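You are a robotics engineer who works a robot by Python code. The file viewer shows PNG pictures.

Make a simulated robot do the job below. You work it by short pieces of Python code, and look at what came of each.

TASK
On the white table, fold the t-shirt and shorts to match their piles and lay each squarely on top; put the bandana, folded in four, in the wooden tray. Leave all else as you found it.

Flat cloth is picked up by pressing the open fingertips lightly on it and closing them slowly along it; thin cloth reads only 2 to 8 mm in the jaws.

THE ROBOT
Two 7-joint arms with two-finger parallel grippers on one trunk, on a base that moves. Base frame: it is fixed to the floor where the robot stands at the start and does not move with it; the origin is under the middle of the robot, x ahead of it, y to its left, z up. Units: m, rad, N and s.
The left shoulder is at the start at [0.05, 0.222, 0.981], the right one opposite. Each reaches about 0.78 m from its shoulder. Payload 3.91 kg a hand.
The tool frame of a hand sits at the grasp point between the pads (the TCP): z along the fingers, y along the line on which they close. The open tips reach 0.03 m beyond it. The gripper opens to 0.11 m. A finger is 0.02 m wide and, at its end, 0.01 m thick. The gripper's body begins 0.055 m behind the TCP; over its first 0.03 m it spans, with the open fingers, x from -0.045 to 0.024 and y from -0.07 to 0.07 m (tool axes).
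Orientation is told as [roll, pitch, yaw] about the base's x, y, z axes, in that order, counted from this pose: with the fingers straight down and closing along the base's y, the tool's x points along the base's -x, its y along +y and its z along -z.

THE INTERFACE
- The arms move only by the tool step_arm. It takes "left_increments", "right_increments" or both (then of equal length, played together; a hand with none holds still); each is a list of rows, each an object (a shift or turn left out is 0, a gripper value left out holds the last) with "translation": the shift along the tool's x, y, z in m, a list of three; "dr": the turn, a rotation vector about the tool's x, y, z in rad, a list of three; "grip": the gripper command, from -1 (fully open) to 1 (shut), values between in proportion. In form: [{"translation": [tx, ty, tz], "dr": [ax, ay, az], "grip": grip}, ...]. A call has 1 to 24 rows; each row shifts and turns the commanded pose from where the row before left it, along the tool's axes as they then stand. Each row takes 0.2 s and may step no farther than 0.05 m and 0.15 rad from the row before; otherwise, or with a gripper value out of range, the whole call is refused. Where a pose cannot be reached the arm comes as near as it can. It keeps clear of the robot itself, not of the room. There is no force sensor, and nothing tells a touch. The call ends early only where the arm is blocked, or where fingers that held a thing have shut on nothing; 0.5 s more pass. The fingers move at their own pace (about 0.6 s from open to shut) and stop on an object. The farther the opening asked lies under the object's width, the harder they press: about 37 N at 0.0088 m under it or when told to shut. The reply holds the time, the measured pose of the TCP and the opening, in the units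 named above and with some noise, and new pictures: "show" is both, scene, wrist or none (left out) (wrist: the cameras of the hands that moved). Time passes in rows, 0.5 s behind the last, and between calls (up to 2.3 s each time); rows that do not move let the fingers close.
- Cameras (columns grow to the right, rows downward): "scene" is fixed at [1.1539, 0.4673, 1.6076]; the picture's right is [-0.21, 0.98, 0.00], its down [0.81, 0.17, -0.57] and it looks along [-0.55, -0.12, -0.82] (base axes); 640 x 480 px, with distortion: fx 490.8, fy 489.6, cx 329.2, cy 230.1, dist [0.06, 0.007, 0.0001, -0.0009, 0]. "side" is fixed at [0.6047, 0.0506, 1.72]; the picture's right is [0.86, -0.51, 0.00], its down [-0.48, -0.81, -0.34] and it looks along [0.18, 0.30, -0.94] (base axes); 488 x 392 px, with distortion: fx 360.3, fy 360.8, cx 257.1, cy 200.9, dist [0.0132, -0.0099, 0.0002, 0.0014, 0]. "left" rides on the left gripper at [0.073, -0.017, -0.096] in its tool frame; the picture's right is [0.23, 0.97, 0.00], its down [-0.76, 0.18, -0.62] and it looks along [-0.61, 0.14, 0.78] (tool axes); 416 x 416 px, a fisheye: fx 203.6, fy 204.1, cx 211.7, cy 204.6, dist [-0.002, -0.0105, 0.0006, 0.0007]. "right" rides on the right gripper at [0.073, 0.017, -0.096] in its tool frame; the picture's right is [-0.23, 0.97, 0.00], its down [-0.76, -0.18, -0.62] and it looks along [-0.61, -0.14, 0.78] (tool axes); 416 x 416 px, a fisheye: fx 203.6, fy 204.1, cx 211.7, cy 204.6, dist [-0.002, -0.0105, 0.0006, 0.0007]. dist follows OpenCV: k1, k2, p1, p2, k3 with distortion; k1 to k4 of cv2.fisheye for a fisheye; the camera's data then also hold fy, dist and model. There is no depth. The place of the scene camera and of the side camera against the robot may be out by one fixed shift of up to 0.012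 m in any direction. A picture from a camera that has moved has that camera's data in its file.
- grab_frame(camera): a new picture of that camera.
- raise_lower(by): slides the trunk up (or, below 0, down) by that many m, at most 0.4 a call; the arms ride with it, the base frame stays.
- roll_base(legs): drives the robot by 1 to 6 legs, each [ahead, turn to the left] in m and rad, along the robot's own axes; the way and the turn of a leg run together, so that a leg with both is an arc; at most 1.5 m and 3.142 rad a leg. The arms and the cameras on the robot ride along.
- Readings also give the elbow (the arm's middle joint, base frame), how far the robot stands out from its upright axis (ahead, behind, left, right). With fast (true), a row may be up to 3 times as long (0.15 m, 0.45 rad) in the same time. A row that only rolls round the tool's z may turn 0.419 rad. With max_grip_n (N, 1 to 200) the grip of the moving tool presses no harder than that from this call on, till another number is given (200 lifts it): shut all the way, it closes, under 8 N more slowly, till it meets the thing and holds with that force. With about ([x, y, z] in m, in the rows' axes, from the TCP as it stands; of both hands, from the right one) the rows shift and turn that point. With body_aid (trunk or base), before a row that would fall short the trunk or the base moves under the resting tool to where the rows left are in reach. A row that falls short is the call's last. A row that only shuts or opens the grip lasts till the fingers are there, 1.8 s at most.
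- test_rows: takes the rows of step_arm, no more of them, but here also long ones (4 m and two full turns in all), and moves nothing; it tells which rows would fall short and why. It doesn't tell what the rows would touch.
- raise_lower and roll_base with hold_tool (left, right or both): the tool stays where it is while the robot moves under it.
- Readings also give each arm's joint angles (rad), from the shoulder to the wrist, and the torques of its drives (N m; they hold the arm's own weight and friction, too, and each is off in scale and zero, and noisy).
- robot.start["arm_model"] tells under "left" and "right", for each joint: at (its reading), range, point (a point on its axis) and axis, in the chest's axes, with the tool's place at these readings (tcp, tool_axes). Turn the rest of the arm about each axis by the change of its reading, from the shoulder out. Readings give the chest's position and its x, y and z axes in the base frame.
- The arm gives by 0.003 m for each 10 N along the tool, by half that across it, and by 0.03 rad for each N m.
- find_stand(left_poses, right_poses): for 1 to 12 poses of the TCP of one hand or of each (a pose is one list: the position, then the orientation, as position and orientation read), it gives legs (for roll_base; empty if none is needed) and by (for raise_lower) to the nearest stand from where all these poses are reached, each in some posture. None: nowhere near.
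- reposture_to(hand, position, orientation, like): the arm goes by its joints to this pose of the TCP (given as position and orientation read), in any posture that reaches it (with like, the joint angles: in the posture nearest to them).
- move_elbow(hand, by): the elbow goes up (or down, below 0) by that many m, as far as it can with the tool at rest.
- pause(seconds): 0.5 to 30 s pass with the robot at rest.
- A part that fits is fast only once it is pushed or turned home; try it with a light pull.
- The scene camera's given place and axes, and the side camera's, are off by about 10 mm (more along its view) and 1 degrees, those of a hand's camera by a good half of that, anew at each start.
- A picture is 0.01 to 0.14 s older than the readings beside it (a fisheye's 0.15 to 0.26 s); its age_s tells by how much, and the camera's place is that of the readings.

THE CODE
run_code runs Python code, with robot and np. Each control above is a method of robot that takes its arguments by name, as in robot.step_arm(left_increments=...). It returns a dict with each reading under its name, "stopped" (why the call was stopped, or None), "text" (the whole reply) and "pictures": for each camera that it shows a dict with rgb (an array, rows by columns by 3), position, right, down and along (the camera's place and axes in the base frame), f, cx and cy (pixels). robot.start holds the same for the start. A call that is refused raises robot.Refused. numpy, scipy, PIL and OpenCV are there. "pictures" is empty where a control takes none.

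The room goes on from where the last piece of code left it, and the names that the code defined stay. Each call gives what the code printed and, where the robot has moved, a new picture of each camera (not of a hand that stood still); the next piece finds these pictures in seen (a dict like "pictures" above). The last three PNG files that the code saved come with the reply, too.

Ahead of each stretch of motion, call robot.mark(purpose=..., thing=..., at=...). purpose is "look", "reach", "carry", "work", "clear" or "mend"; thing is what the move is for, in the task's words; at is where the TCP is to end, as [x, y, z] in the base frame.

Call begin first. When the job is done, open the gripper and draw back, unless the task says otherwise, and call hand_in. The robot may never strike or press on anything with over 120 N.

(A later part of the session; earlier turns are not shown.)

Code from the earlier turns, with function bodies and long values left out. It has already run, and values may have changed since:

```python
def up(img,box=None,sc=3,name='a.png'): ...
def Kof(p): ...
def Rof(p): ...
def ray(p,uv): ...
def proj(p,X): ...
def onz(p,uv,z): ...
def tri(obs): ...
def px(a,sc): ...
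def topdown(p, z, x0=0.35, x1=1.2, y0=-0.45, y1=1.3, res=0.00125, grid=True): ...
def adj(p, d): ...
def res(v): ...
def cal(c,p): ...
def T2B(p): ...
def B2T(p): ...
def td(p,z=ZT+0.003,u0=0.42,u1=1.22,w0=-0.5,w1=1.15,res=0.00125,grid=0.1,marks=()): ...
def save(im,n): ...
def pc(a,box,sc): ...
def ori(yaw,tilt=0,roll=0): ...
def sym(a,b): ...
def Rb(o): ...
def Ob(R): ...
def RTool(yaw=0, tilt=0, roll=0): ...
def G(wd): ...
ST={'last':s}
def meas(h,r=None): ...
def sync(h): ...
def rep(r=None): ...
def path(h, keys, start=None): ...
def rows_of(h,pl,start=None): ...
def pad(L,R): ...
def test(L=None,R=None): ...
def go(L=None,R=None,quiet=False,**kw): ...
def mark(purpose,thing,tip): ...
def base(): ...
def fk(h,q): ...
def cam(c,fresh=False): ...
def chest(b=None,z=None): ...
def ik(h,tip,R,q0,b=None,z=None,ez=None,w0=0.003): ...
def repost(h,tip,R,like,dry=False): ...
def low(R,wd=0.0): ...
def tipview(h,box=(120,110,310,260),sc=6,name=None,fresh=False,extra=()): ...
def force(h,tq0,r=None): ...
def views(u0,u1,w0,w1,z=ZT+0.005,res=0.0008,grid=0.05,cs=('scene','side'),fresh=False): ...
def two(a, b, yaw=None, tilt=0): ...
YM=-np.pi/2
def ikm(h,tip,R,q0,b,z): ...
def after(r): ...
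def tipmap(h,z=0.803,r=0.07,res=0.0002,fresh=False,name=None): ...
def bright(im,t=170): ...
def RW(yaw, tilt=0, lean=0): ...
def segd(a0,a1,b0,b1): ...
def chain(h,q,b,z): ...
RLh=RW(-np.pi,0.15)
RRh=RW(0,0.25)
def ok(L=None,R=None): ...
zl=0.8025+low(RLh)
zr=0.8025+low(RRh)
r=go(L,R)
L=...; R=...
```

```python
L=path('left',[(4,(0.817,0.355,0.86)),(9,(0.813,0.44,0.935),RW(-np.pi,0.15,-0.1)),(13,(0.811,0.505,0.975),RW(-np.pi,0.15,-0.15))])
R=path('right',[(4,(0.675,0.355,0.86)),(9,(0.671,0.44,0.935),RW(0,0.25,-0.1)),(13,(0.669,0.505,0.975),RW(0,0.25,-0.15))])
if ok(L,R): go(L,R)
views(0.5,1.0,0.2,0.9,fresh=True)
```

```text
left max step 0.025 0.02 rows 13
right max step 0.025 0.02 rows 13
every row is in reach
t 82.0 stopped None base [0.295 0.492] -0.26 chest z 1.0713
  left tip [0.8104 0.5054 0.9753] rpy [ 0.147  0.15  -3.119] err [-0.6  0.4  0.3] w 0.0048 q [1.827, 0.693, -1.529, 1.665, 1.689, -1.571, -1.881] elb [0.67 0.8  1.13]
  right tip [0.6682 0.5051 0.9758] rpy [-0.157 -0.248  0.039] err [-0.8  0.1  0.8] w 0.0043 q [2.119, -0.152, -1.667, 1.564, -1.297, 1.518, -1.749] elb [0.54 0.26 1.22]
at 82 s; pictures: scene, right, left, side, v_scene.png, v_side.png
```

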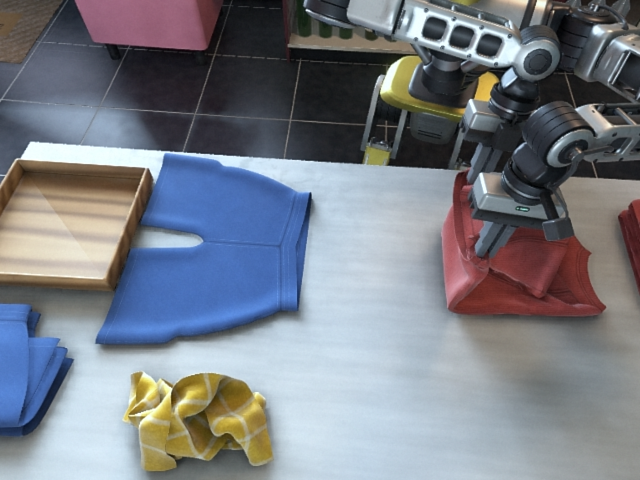

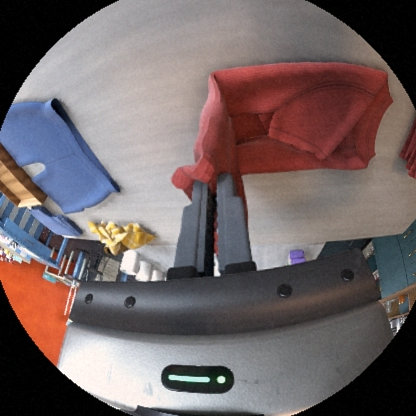

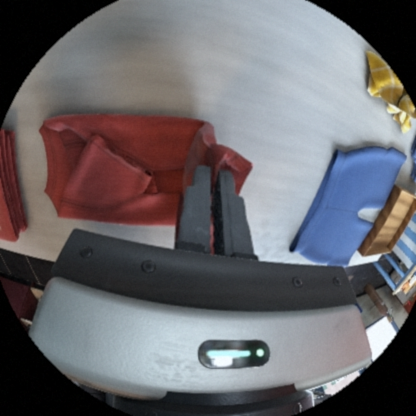

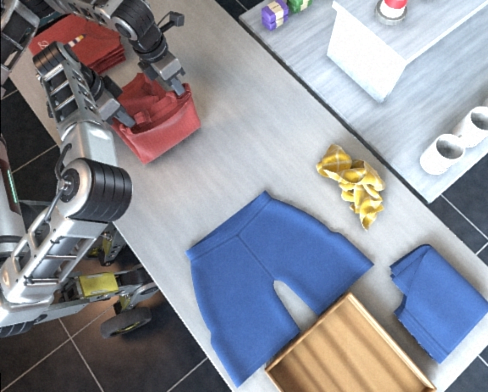

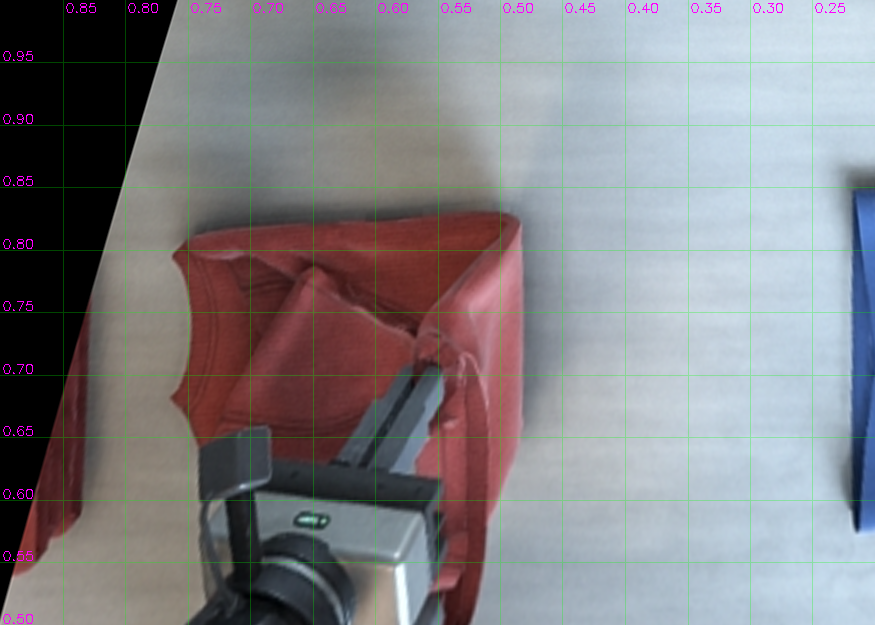

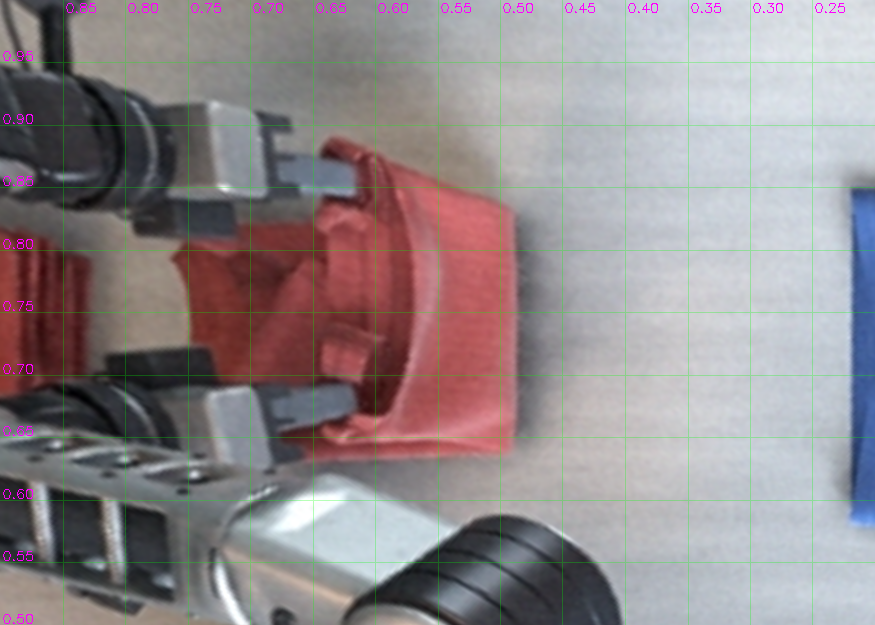

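```python
r=robot.roll_base(legs=[[0,0.54]],hold_tool='both'); ST['last']=r; rep()
for h in('left','right'): sync(h)
L=path('left',[(4,(0.808,0.57,0.94),RW(-np.pi,0.15,-0.3)),(9,(0.804,0.655,0.865),RW(-np.pi,0.15,-0.55)),(11,(0.803,0.675,0.845),RW(-np.pi,0.15,-0.6))])
R=path('right',[(4,(0.666,0.57,0.94),RW(0,0.2,-0.2)),(9,(0.661,0.655,0.865),RW(0,0.15,-0.25)),(11,(0.660,0.675,0.845),RW(0,0.15,-0.25))])
if ok(L,R): go(L,R)
views(0.5,1.0,0.3,0.9,fresh=True)
```

```text
t 87.7 stopped None base [0.295 0.491] 0.277 chest z 1.0718
  left tip [0.8104 0.5044 0.9754] rpy [ 0.148  0.15  -3.114] err [-0.6 -0.6  0.4] w 0.0048 q [1.808, -0.147, -1.508, 0.942, 1.731, -1.52, -2.293] elb [0.57 0.73 1.14]
  right tip [0.6692 0.5047 0.9753] rpy [-0.152 -0.251  0.034] err [ 0.2 -0.3  0.3] w 0.0043 q [2.194, 0.415, -1.798, 2.026, -1.255, 1.571, -1.367] elb [0.65 0.25 1.23]
left max step 0.026 0.05 rows 11
right max step 0.025 0.019 rows 11
every row is in reach
t 90.5 stopped None base [0.295 0.491] 0.277 chest z 1.0726
  left tip [0.8029 0.6752 0.8451] rpy [ 0.606  0.124 -3.058] err [-0.1  0.2  0.1] w 0.0045 q [1.351, 0.496, -1.36, 1.258, 1.838, -1.213, -2.717] elb [0.5  0.91 1.02]
  right tip [0.6598 0.6749 0.845 ] rpy [-0.25  -0.147  0.034] err [-0.2 -0.1  0. ] w 0.0043 q [1.834, -0.248, -1.934, 1.286, -1.306, 1.515, -1.433] elb [0.64 0.45 1.14]
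at 91 s; pictures: scene, right, left, side, v_scene.png, v_side.png
```

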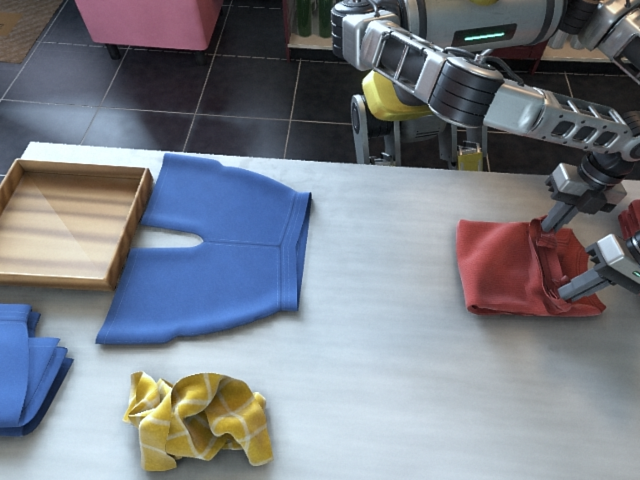

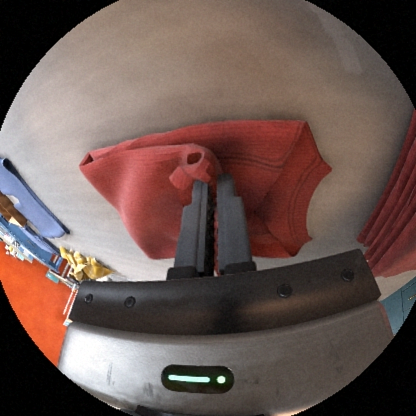

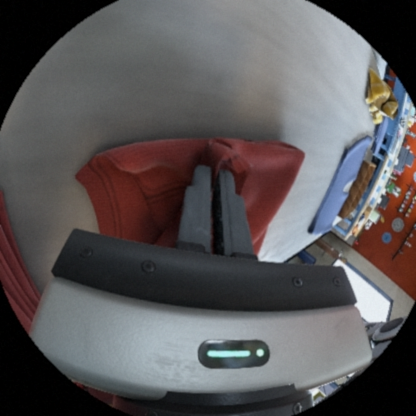

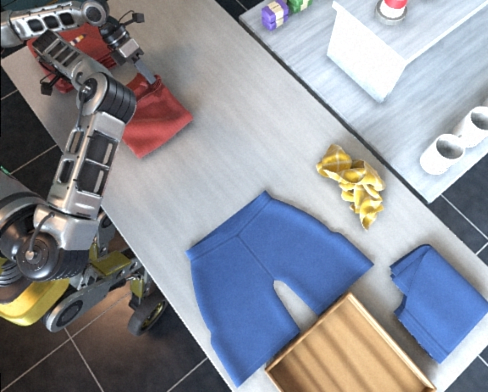

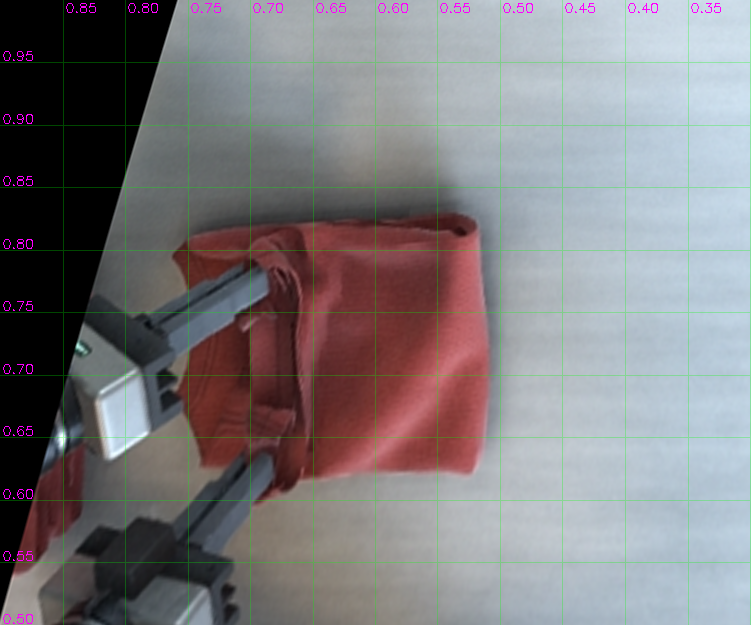

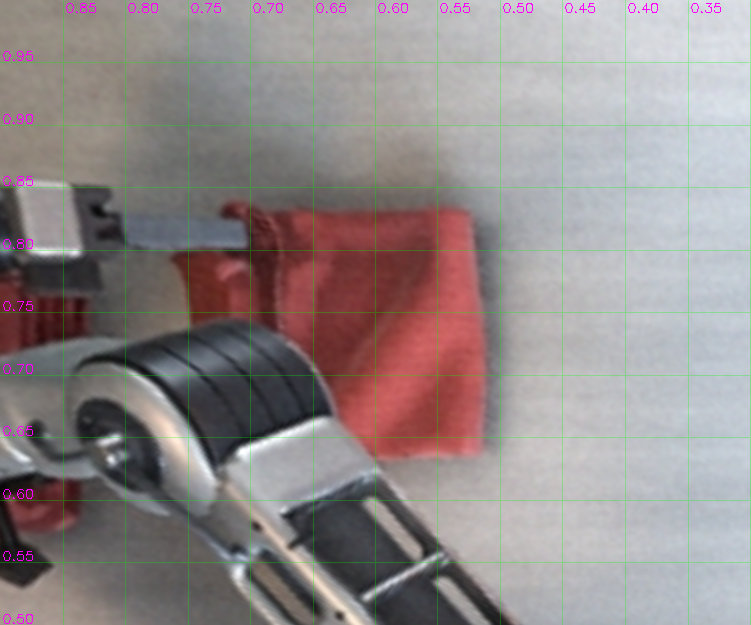

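```python
rep()
L=path('left',[(4,(0.801,0.694,0.828),RW(-np.pi,0.15,-0.6))])
R=path('right',[(4,(0.661,0.696,0.827),RW(0,0.15,-0.25))])
if ok(L,R):
    go(L,R,quiet=True)
    mark('clear','t-shirt',(0.80,0.74,0.87))
    L=path('left',[(2,(0.801,0.692,0.833),None,0.02),(7,(0.80,0.745,0.828),RW(-np.pi,0.15,-0.2),0.02),(10,(0.80,0.73,0.875),RW(-np.pi,0.1,0),0.02)])
    R=path('right',[(2,(0.661,0.694,0.829),None,0.02),(7,(0.661,0.745,0.826),RW(0,0.15,0),0.02),(10,(0.661,0.73,0.875),RW(0,0.1,0),0.02)])
    if ok(L,R): go(L,R)
views(0.5,1.0,0.4,0.9,fresh=True,res=0.0006)
```

```text
t 90.5 stopped None base [0.295 0.491] 0.277 chest z 1.0726
  left tip [0.8029 0.6752 0.8451] rpy [ 0.606  0.124 -3.058] err [-0.1  0.2  0.1] w 0.0045 q [1.351, 0.496, -1.36, 1.258, 1.838, -1.213, -2.717] elb [0.5  0.91 1.02]
  right tip [0.6598 0.6749 0.845 ] rpy [-0.25  -0.147  0.034] err [-0.2 -0.1  0. ] w 0.0043 q [1.834, -0.248, -1.934, 1.286, -1.306, 1.515, -1.433] elb [0.64 0.45 1.14]
left max step 0.006 0.0 rows 4
right max step 0.007 0.0 rows 4
every row is in reach
left max step 0.025 0.08 rows 10
right max step 0.024 0.05 rows 10
every row is in reach
t 94.5 stopped None base [0.295 0.491] 0.277 chest z 1.0726
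  left tip [0.8001 0.7309 0.8747] rpy [ 2.000e-03  9.800e-02 -3.139e+00] err [ 0.1  0.9 -0.3] w 0.0204 q [1.625, 0.37, -1.587, 1.258, 1.562, -1.508, -2.525] elb [0.53 0.88 1.09]
  right tip [0.6607 0.7305 0.8744] rpy [ 0.002 -0.098 -0.002] err [-0.3  0.5 -0.6] w 0.0204 q [1.834, -0.218, -1.819, 1.239, -1.323, 1.386, -1.45] elb [0.65 0.45 1.14]
at 94 s; pictures: scene, right, left, side, v_scene.png, v_side.png
```

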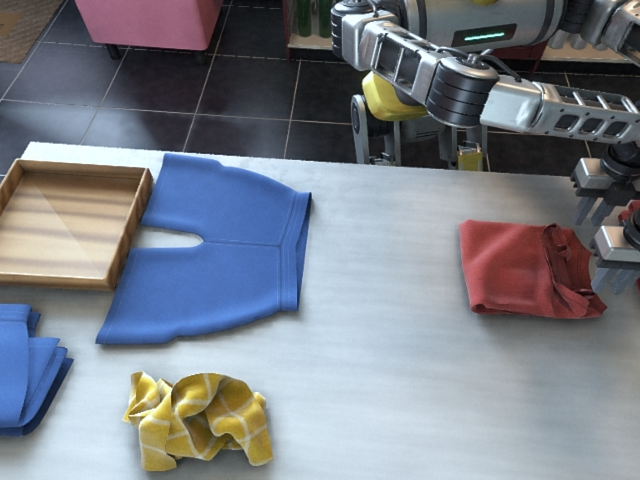

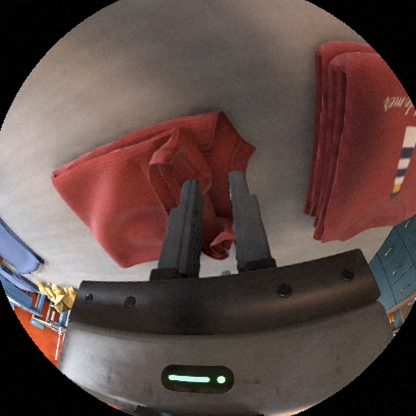

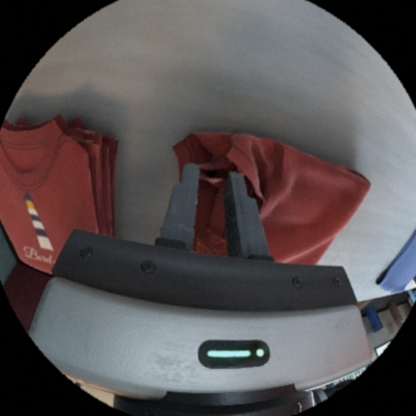

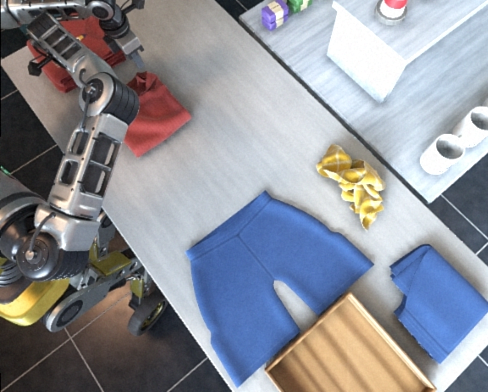

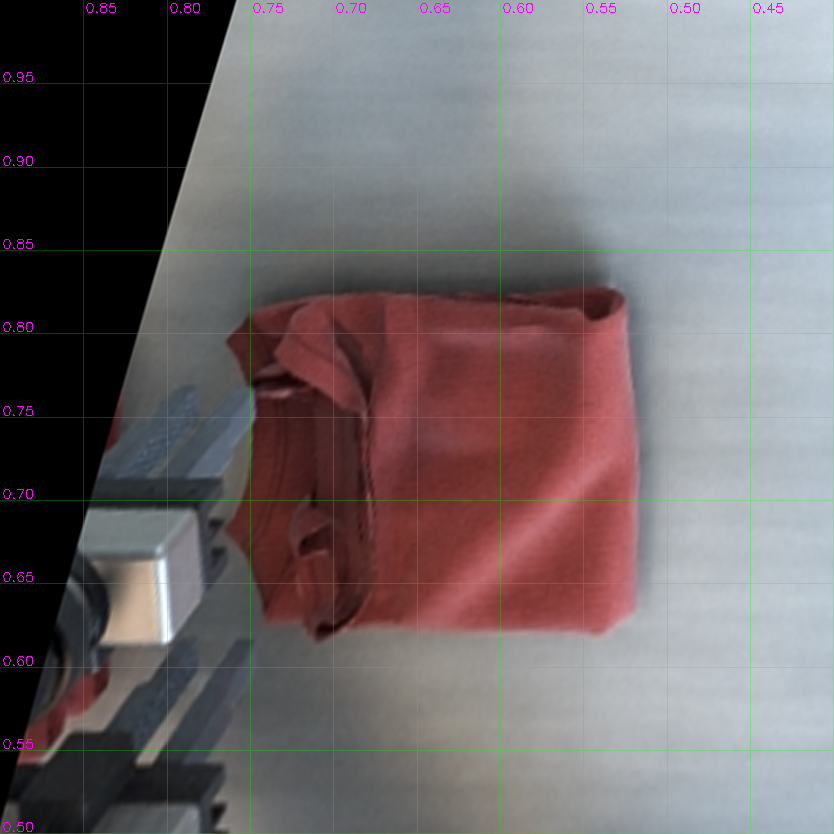

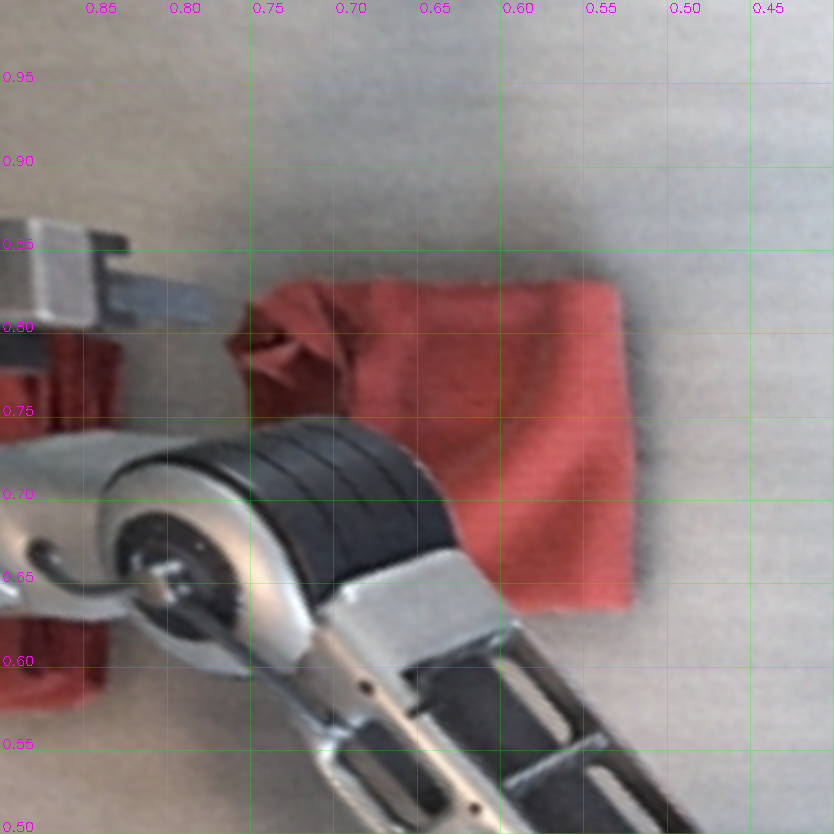

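```python
mark('work','t-shirt',(0.79,0.70,0.812))
def seq(h,segs):
    out=[]
    for ks in segs: out+=path(h,ks,out[-1] if out else None)
    return out
a0=two((0.792,0.668,0.816),(0.792,0.642,0.810),yaw=-np.pi); a1=two((0.792,0.69,0.8165),(0.792,0.642,0.809),yaw=-np.pi); a2=two((0.792,0.755,0.813),(0.792,0.642,0.809),yaw=-np.pi)
b0=two((0.668,0.642,0.812),(0.668,0.668,0.818),tilt=0.25); b1=two((0.668,0.642,0.811),(0.668,0.69,0.8185),tilt=0.25); b2=two((0.668,0.642,0.811),(0.668,0.755,0.815),tilt=0.25)
def stroke(h,k0,k1,k2,n0=5,hi=0.045,up_=0.055):
    return seq(h,[[(n0,k0[0]+[0,0,hi],k0[1],k0[2]),(n0+3,k0[0])],[(1,None),(4,)+k1],[(7,)+k2],[(1,None),(4,k2[0]+[0,0,up_])]])
L=stroke('left',a0,a1,a2); R=stroke('right',b0,b1,b2)
if ok(L,R): go(L,R)
views(0.5,1.0,0.4,0.9,fresh=True,res=0.0006)
```

```text
left max step 0.029 0.05 rows 23
right max step 0.029 0.054 rows 23
every row is in reach
t 99.6 stopped None base [0.295 0.491] 0.277 chest z 1.0723
  left tip [0.7922 0.6987 0.8659] rpy [-3.500e-02  3.000e-03  3.137e+00] err [ 0.2  0.2 -0.1] w 0.1026 q [1.62, 0.248, -1.606, 1.173, 1.592, -1.587, -2.499] elb [0.55 0.85 1.09]
  right tip [0.6683 0.6991 0.8679] rpy [ 0.038 -0.251 -0.009] err [ 0.3  0.6 -0.1] w 0.1035 q [1.906, -0.119, -1.883, 1.513, -1.464, 1.288, -1.26] elb [0.66 0.42 1.16]
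at 100 s; pictures: scene, right, left, side, v_scene.png, v_side.png
```

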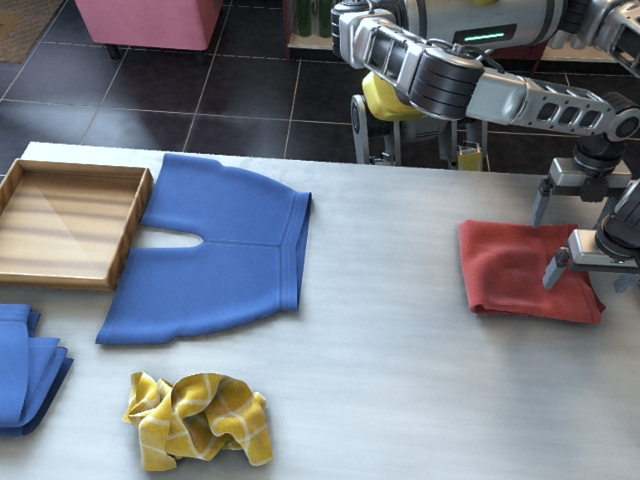

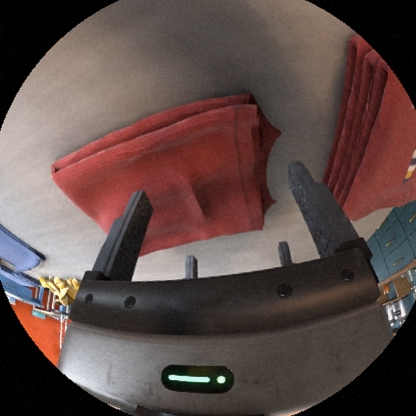

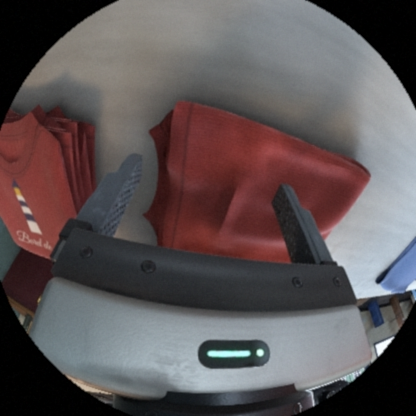

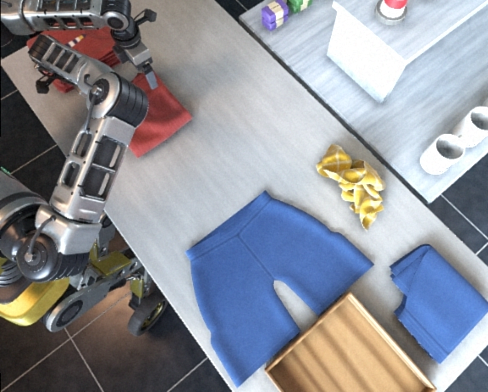

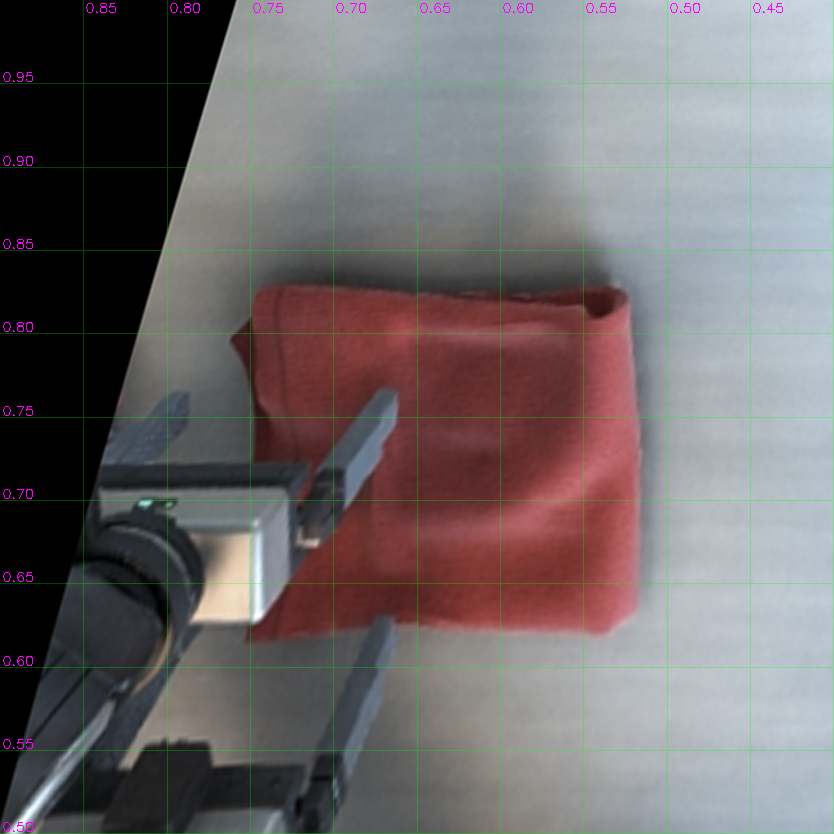

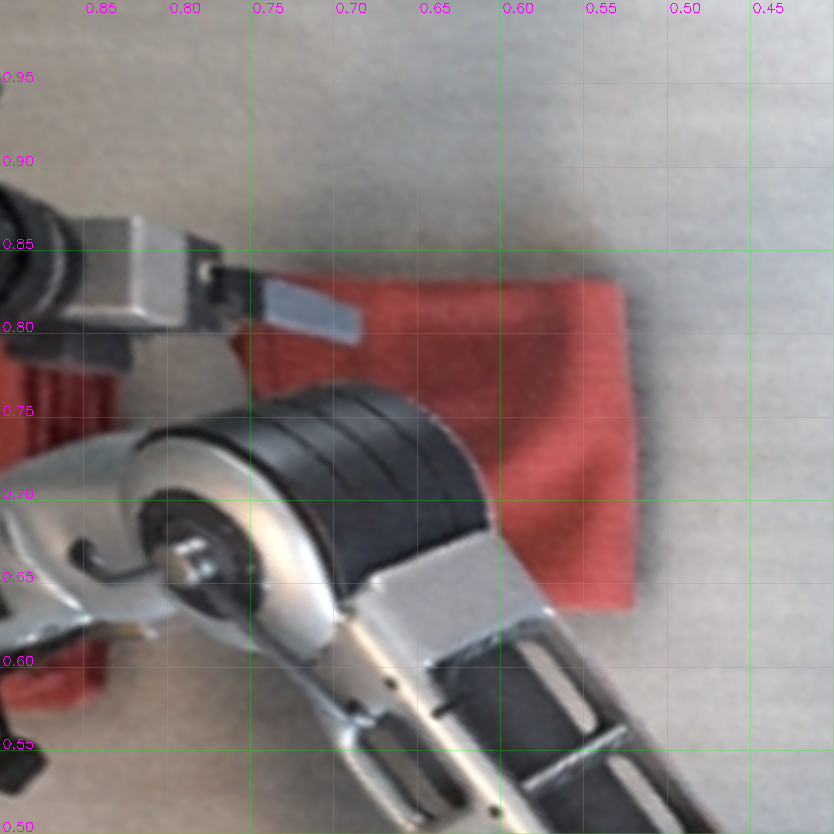

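```python
mark('reach','t-shirt',(0.729,0.525,0.804))
g0=two((0.729,0.548,0.8045),(0.729,0.503,0.803),yaw=-np.pi)
R=path('right',[(4,(0.63,0.60,0.89),RW(0,0.25)),(13,(0.64,0.33,0.91),RW(-0.4,0.2),0.05)])
L=path('left',[(3,(0.795,0.67,0.875)),(9,(0.745,0.545,0.875),g0[1],0.045),(13,g0[0]+[0,0,0.04],g0[1],g0[2])])
if ok(L,R): go(L,R)
tipmap('left',z=0.815,r=0.11,res=0.0003,fresh=True)
views(0.5,1.0,0.4,0.9,fresh=True,res=0.0006)
```

```text
left max step 0.028 0.0 rows 13
right max step 0.033 0.045 rows 13
right hand would fall short: row 12, 13 (row 12: joint 4 at its end (1 is at the shoulder); short by 0.029 m and 0.035 rad; the last pose is in reach with the trunk moved by -0.05 m; with body_aid the robot looks for a place from which the rows are in reach)
at 100 s; pictures: scene, side, m_left.png, v_scene.png, v_side.png
```

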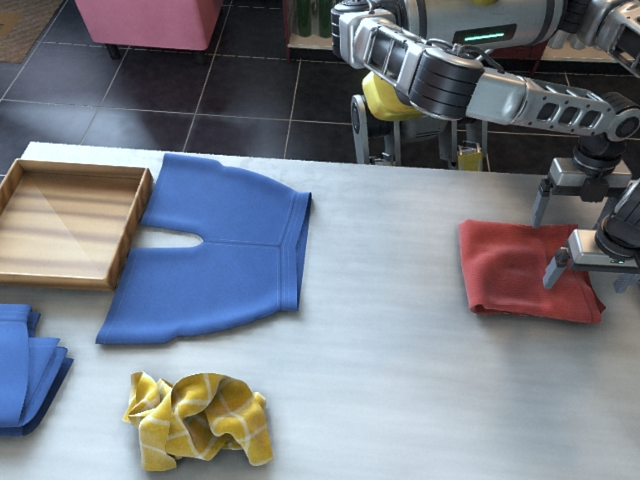

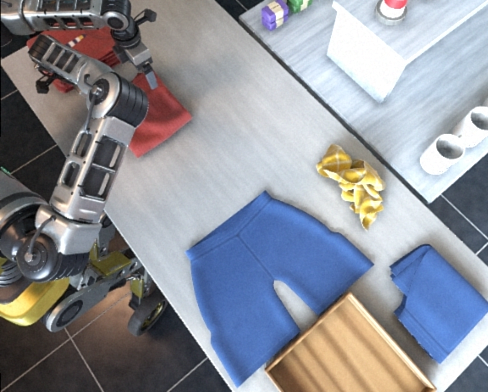

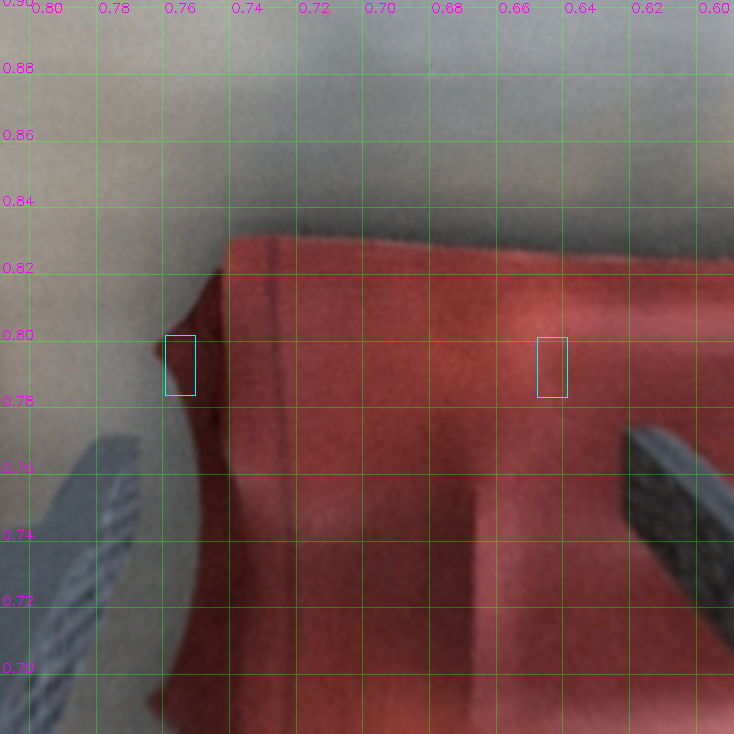

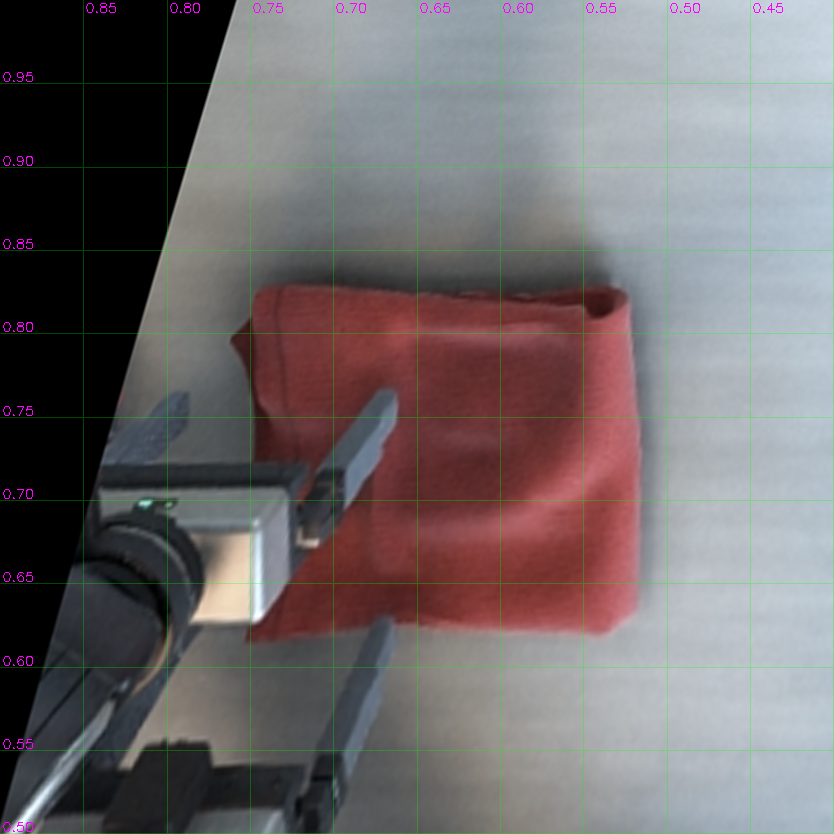

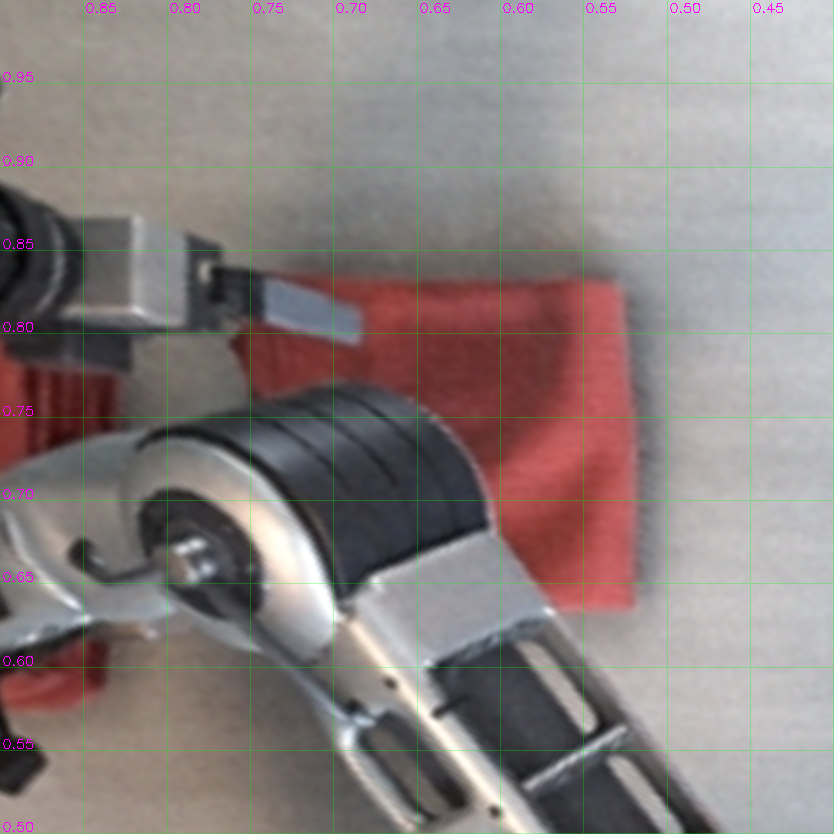

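```python
R=path('right',[(4,(0.65,0.58,0.89),RW(0,0.25)),(9,(0.69,0.38,0.90),RW(-0.3,0.15)),(13,(0.72,0.25,0.90),RW(-0.6,0.1),0.05)])
L=path('left',[(3,(0.795,0.68,0.875)),(10,(0.745,0.545,0.875),g0[1],0.045),(14,g0[0]+[0,0,0.04],g0[1],g0[2])])
if ok(L,R):
    go(L,R)
    tipmap('left',z=0.815,r=0.11,res=0.0003,fresh=True)
    views(0.5,1.0,0.4,0.9,fresh=True,res=0.0006,cs=('side',))
```

```text
left max step 0.027 0.0 rows 14
right max step 0.044 0.076 rows 14
every row is in reach
t 103.0 stopped None base [0.295 0.491] 0.277 chest z 1.0719
  left tip [0.7284 0.5254 0.8432] rpy [-0.037  0.    -3.141] err [-0.6 -0.1 -0.5] w 0.0343 q [1.592, -0.056, -1.628, 1.311, 1.59, -1.552, -2.053] elb [0.58 0.76 1.08]
  right tip [0.7203 0.2498 0.9   ] rpy [ 0.056 -0.079 -0.601] err [ 0.3 -0.2  0. ] w 0.05 q [2.232, 1.464, -2.087, 2.199, -1.513, 1.593, -1.545] elb [0.53 0.02 1.09]
at 103 s; pictures: scene, right, left, side, m_left.png, v_side.png
```

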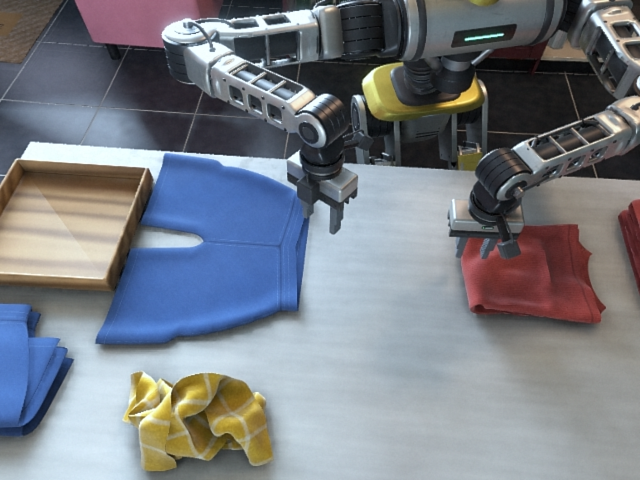

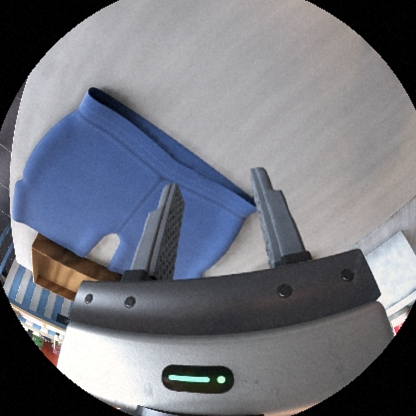

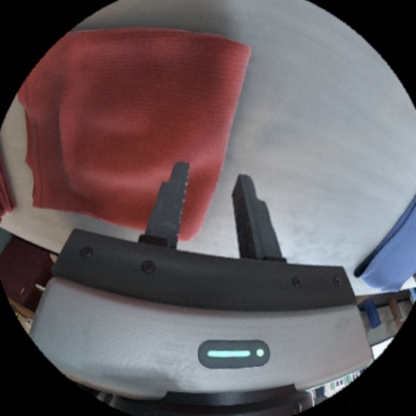

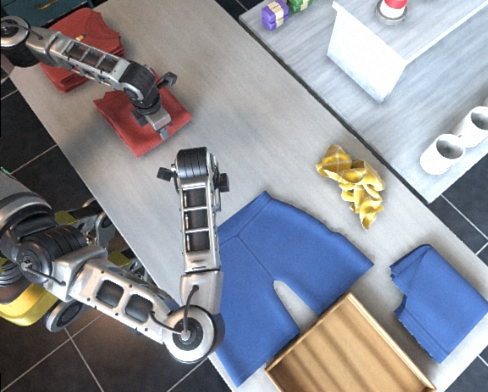

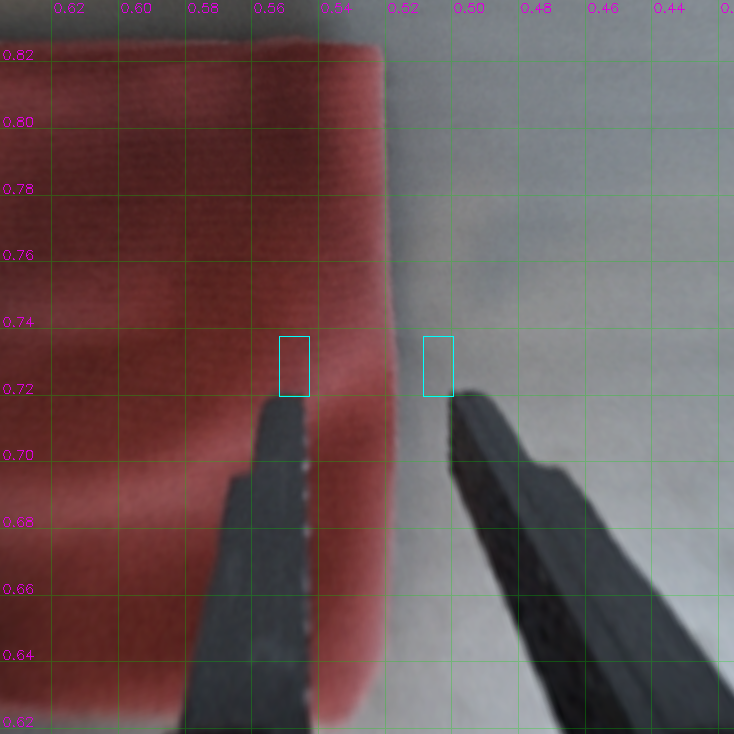

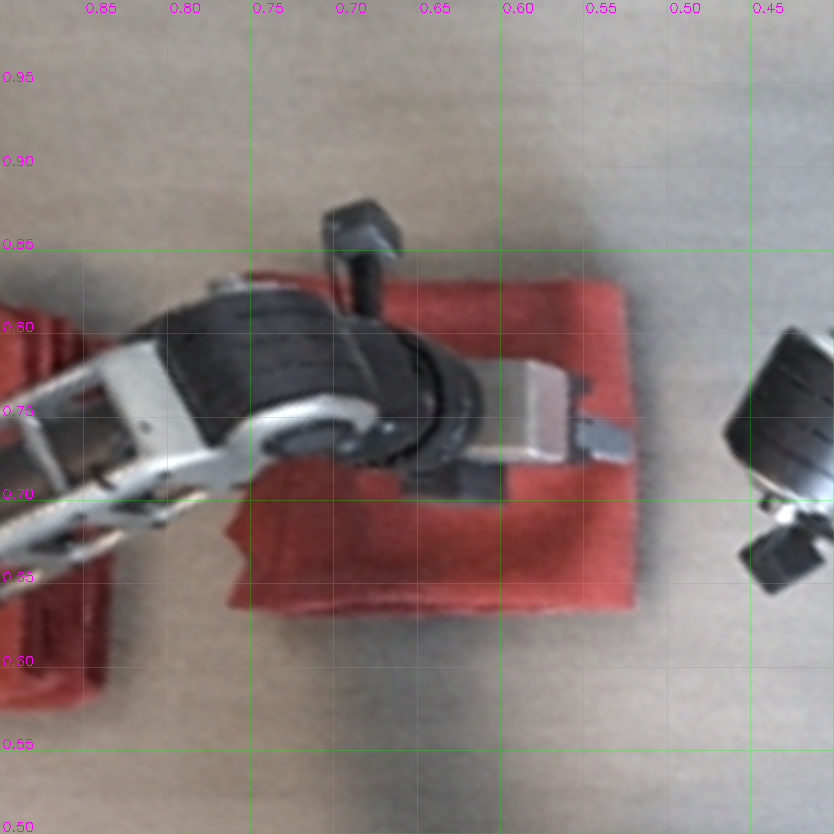

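```python
mark('carry','t-shirt',(0.60,0.937,0.865))
k0=two((0.729,0.551,0.8045),(0.729,0.505,0.803),yaw=-np.pi)
L=seq('left',[[(4,)+k0,(5,None)],[(7,k0[0]+[0,0.012,0.0005],None,0.012),(8,k0[0]+[0,0.014,0.001],None,0.0),(9,None)]])
if ok(L): go(L)
up(robot.grab_frame(camera='left')['pictures']['left']['rgb'],box=(60,20,340,270),sc=4,name='a.png')
```

```text
left max step 0.016 0.0 rows 14
every row is in reach
t 106.3 stopped None base [0.295 0.491] 0.277 chest z 1.0717
  left tip [0.7289 0.5419 0.8052] rpy [-3.300e-02  3.000e-03 -3.141e+00] err [-0.1 -0.1  0.5] w 0.0043 q [1.548, -0.01, -1.7, 1.34, 1.559, -1.468, -2.065] elb [0.57 0.78 1.06]
  right tip [0.7201 0.2499 0.9   ] rpy [ 0.056 -0.079 -0.601] err [ 0.1 -0.1  0. ] w 0.05 q [2.236, 1.463, -2.091, 2.201, -1.513, 1.593, -1.545] elb [0.53 0.02 1.09]
at 106 s; pictures: scene, left, side, a.png
```

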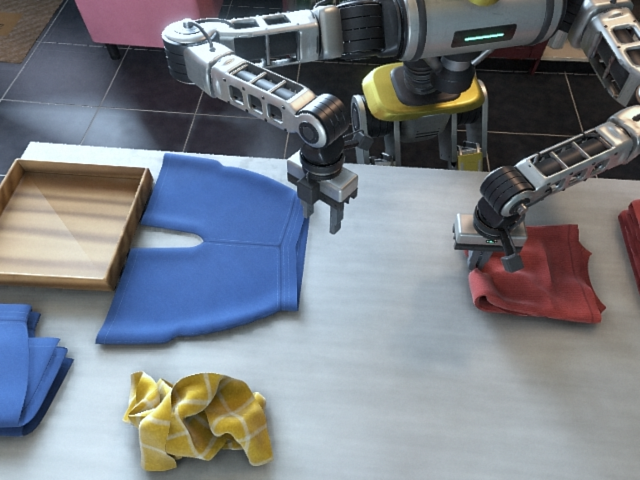

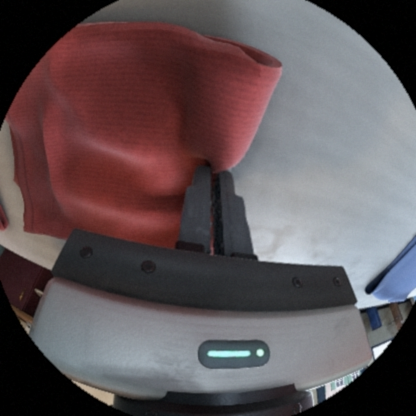

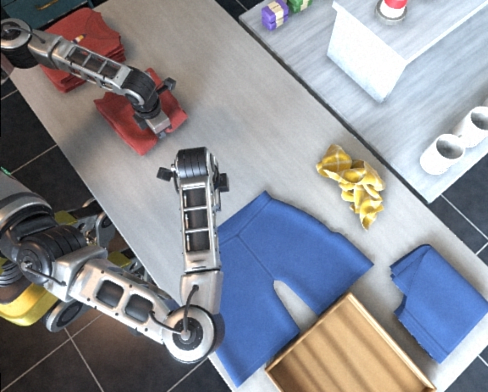

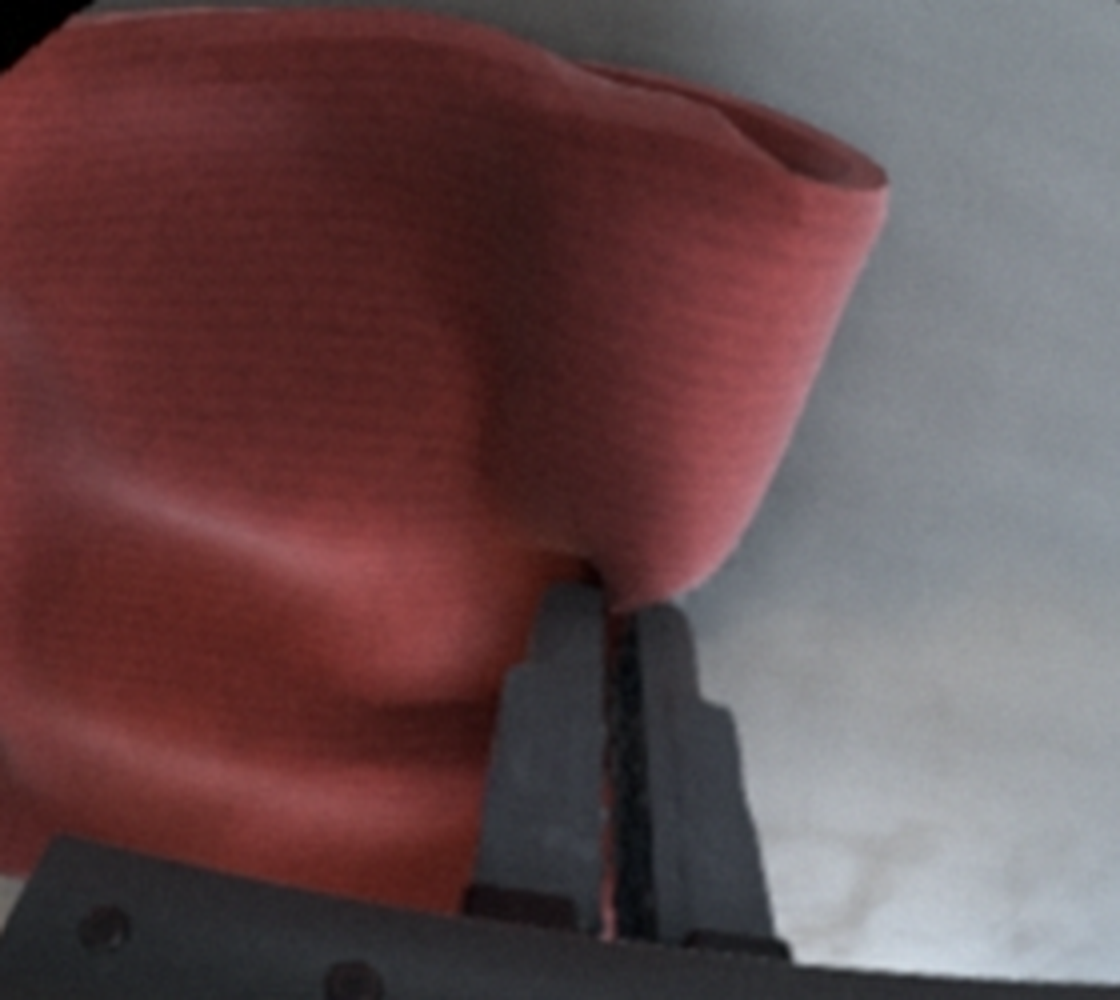

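```python
L=path('left',[(3,(0.729,0.548,0.85)),(8,(0.729,0.58,0.945),RW(-np.pi))])
if ok(L): go(L)
up(robot.grab_frame(camera='scene')['pictures']['scene']['rgb'],box=(420,130,640,340),sc=4,name='a.png')
```

```text
left max step 0.023 0.007 rows 8
every row is in reach
t 108.4 stopped None base [0.295 0.491] 0.277 chest z 1.0726
  left tip [0.7295 0.5805 0.9448] rpy [-3.000e-03  0.000e+00 -3.141e+00] err [ 0.5  0.5 -0.2] w 0.0041 q [1.756, 0.115, -1.508, 1.384, 1.735, -1.688, -2.135] elb [0.56 0.81 1.13]
  right tip [0.7203 0.25   0.8997] rpy [ 0.054 -0.079 -0.601] err [ 0.3 -0.  -0.3] w 0.05 q [2.234, 1.463, -2.093, 2.201, -1.515, 1.592, -1.545] elb [0.53 0.02 1.1 ]
at 109 s; pictures: scene, left, side, a.png
```

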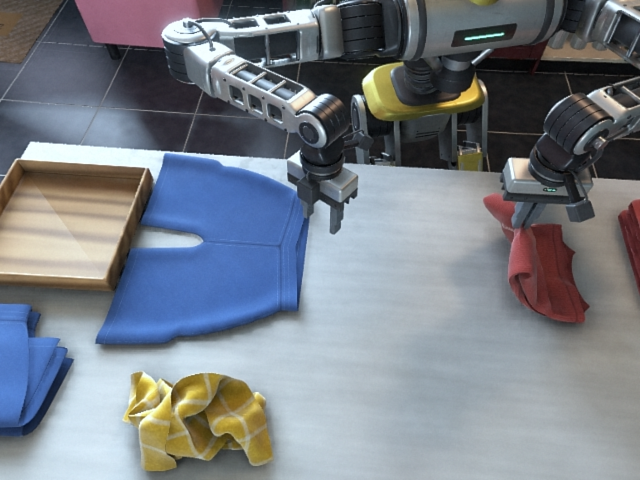

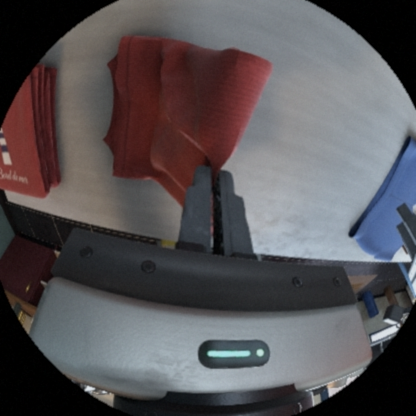

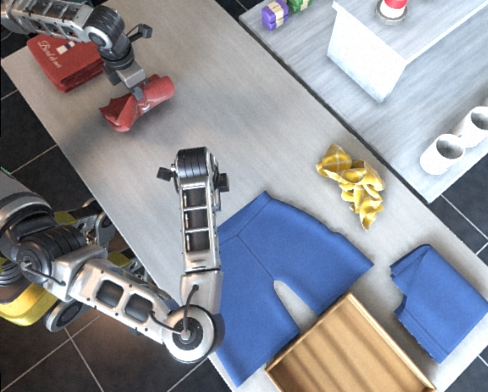

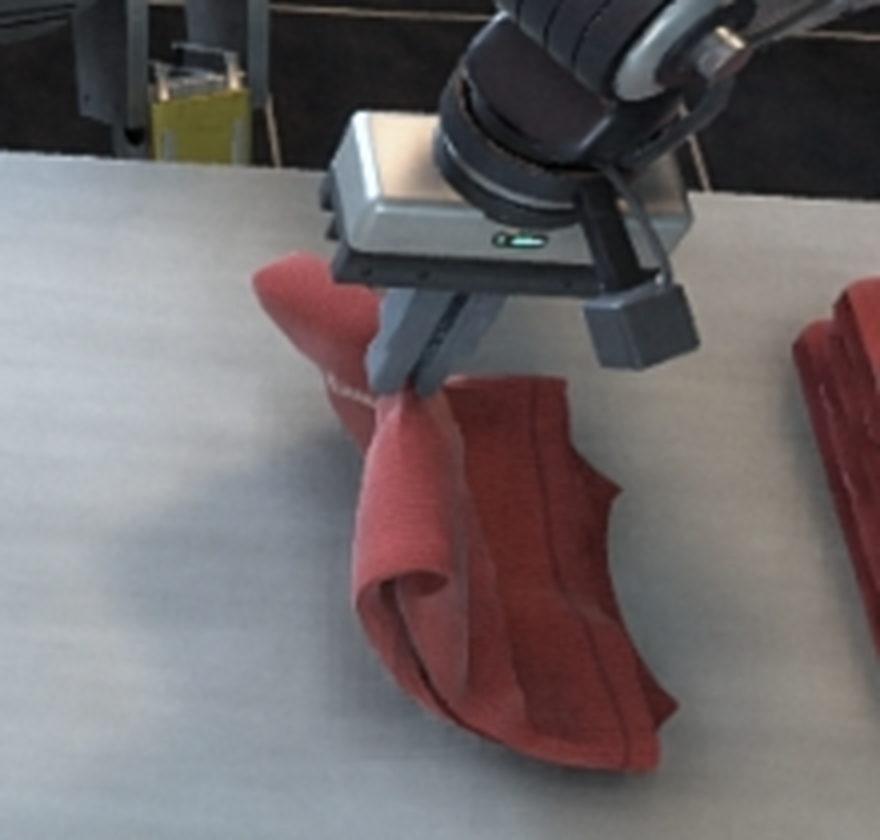

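```python
L=path('left',[(4,(0.73,0.63,1.04)),(8,(0.745,0.71,1.11),RW(-2.75,0.1)),(17,(0.81,0.937,1.115),RW(YM,0.5))])
if ok(L): go(L)
up(robot.grab_frame(camera='side')['pictures']['side']['rgb'],box=(0,0,200,150),sc=5,name='a.png')
up(bright(robot.grab_frame(camera='left')['pictures']['left']['rgb'][0:280]),sc=3,name='b.png')
```

```text
left max step 0.03 0.138 rows 17
every row is in reach
t 112.6 stopped None base [0.295 0.491] 0.277 chest z 1.0718
  left tip [0.8106 0.9372 1.1142] rpy [ 0.494 -0.004 -1.57 ] err [ 0.6  0.2 -0.8] w 0.0041 q [2.035, 0.672, -1.564, 1.0, 1.688, -1.52, -1.491] elb [0.45 0.94 1.18]
  right tip [0.7203 0.25   0.8999] rpy [ 0.056 -0.079 -0.601] err [ 0.3  0.  -0.1] w 0.05 q [2.236, 1.463, -2.091, 2.201, -1.513, 1.593, -1.545] elb [0.53 0.02 1.09]
at 113 s; pictures: scene, left, side, a.png, b.png
```

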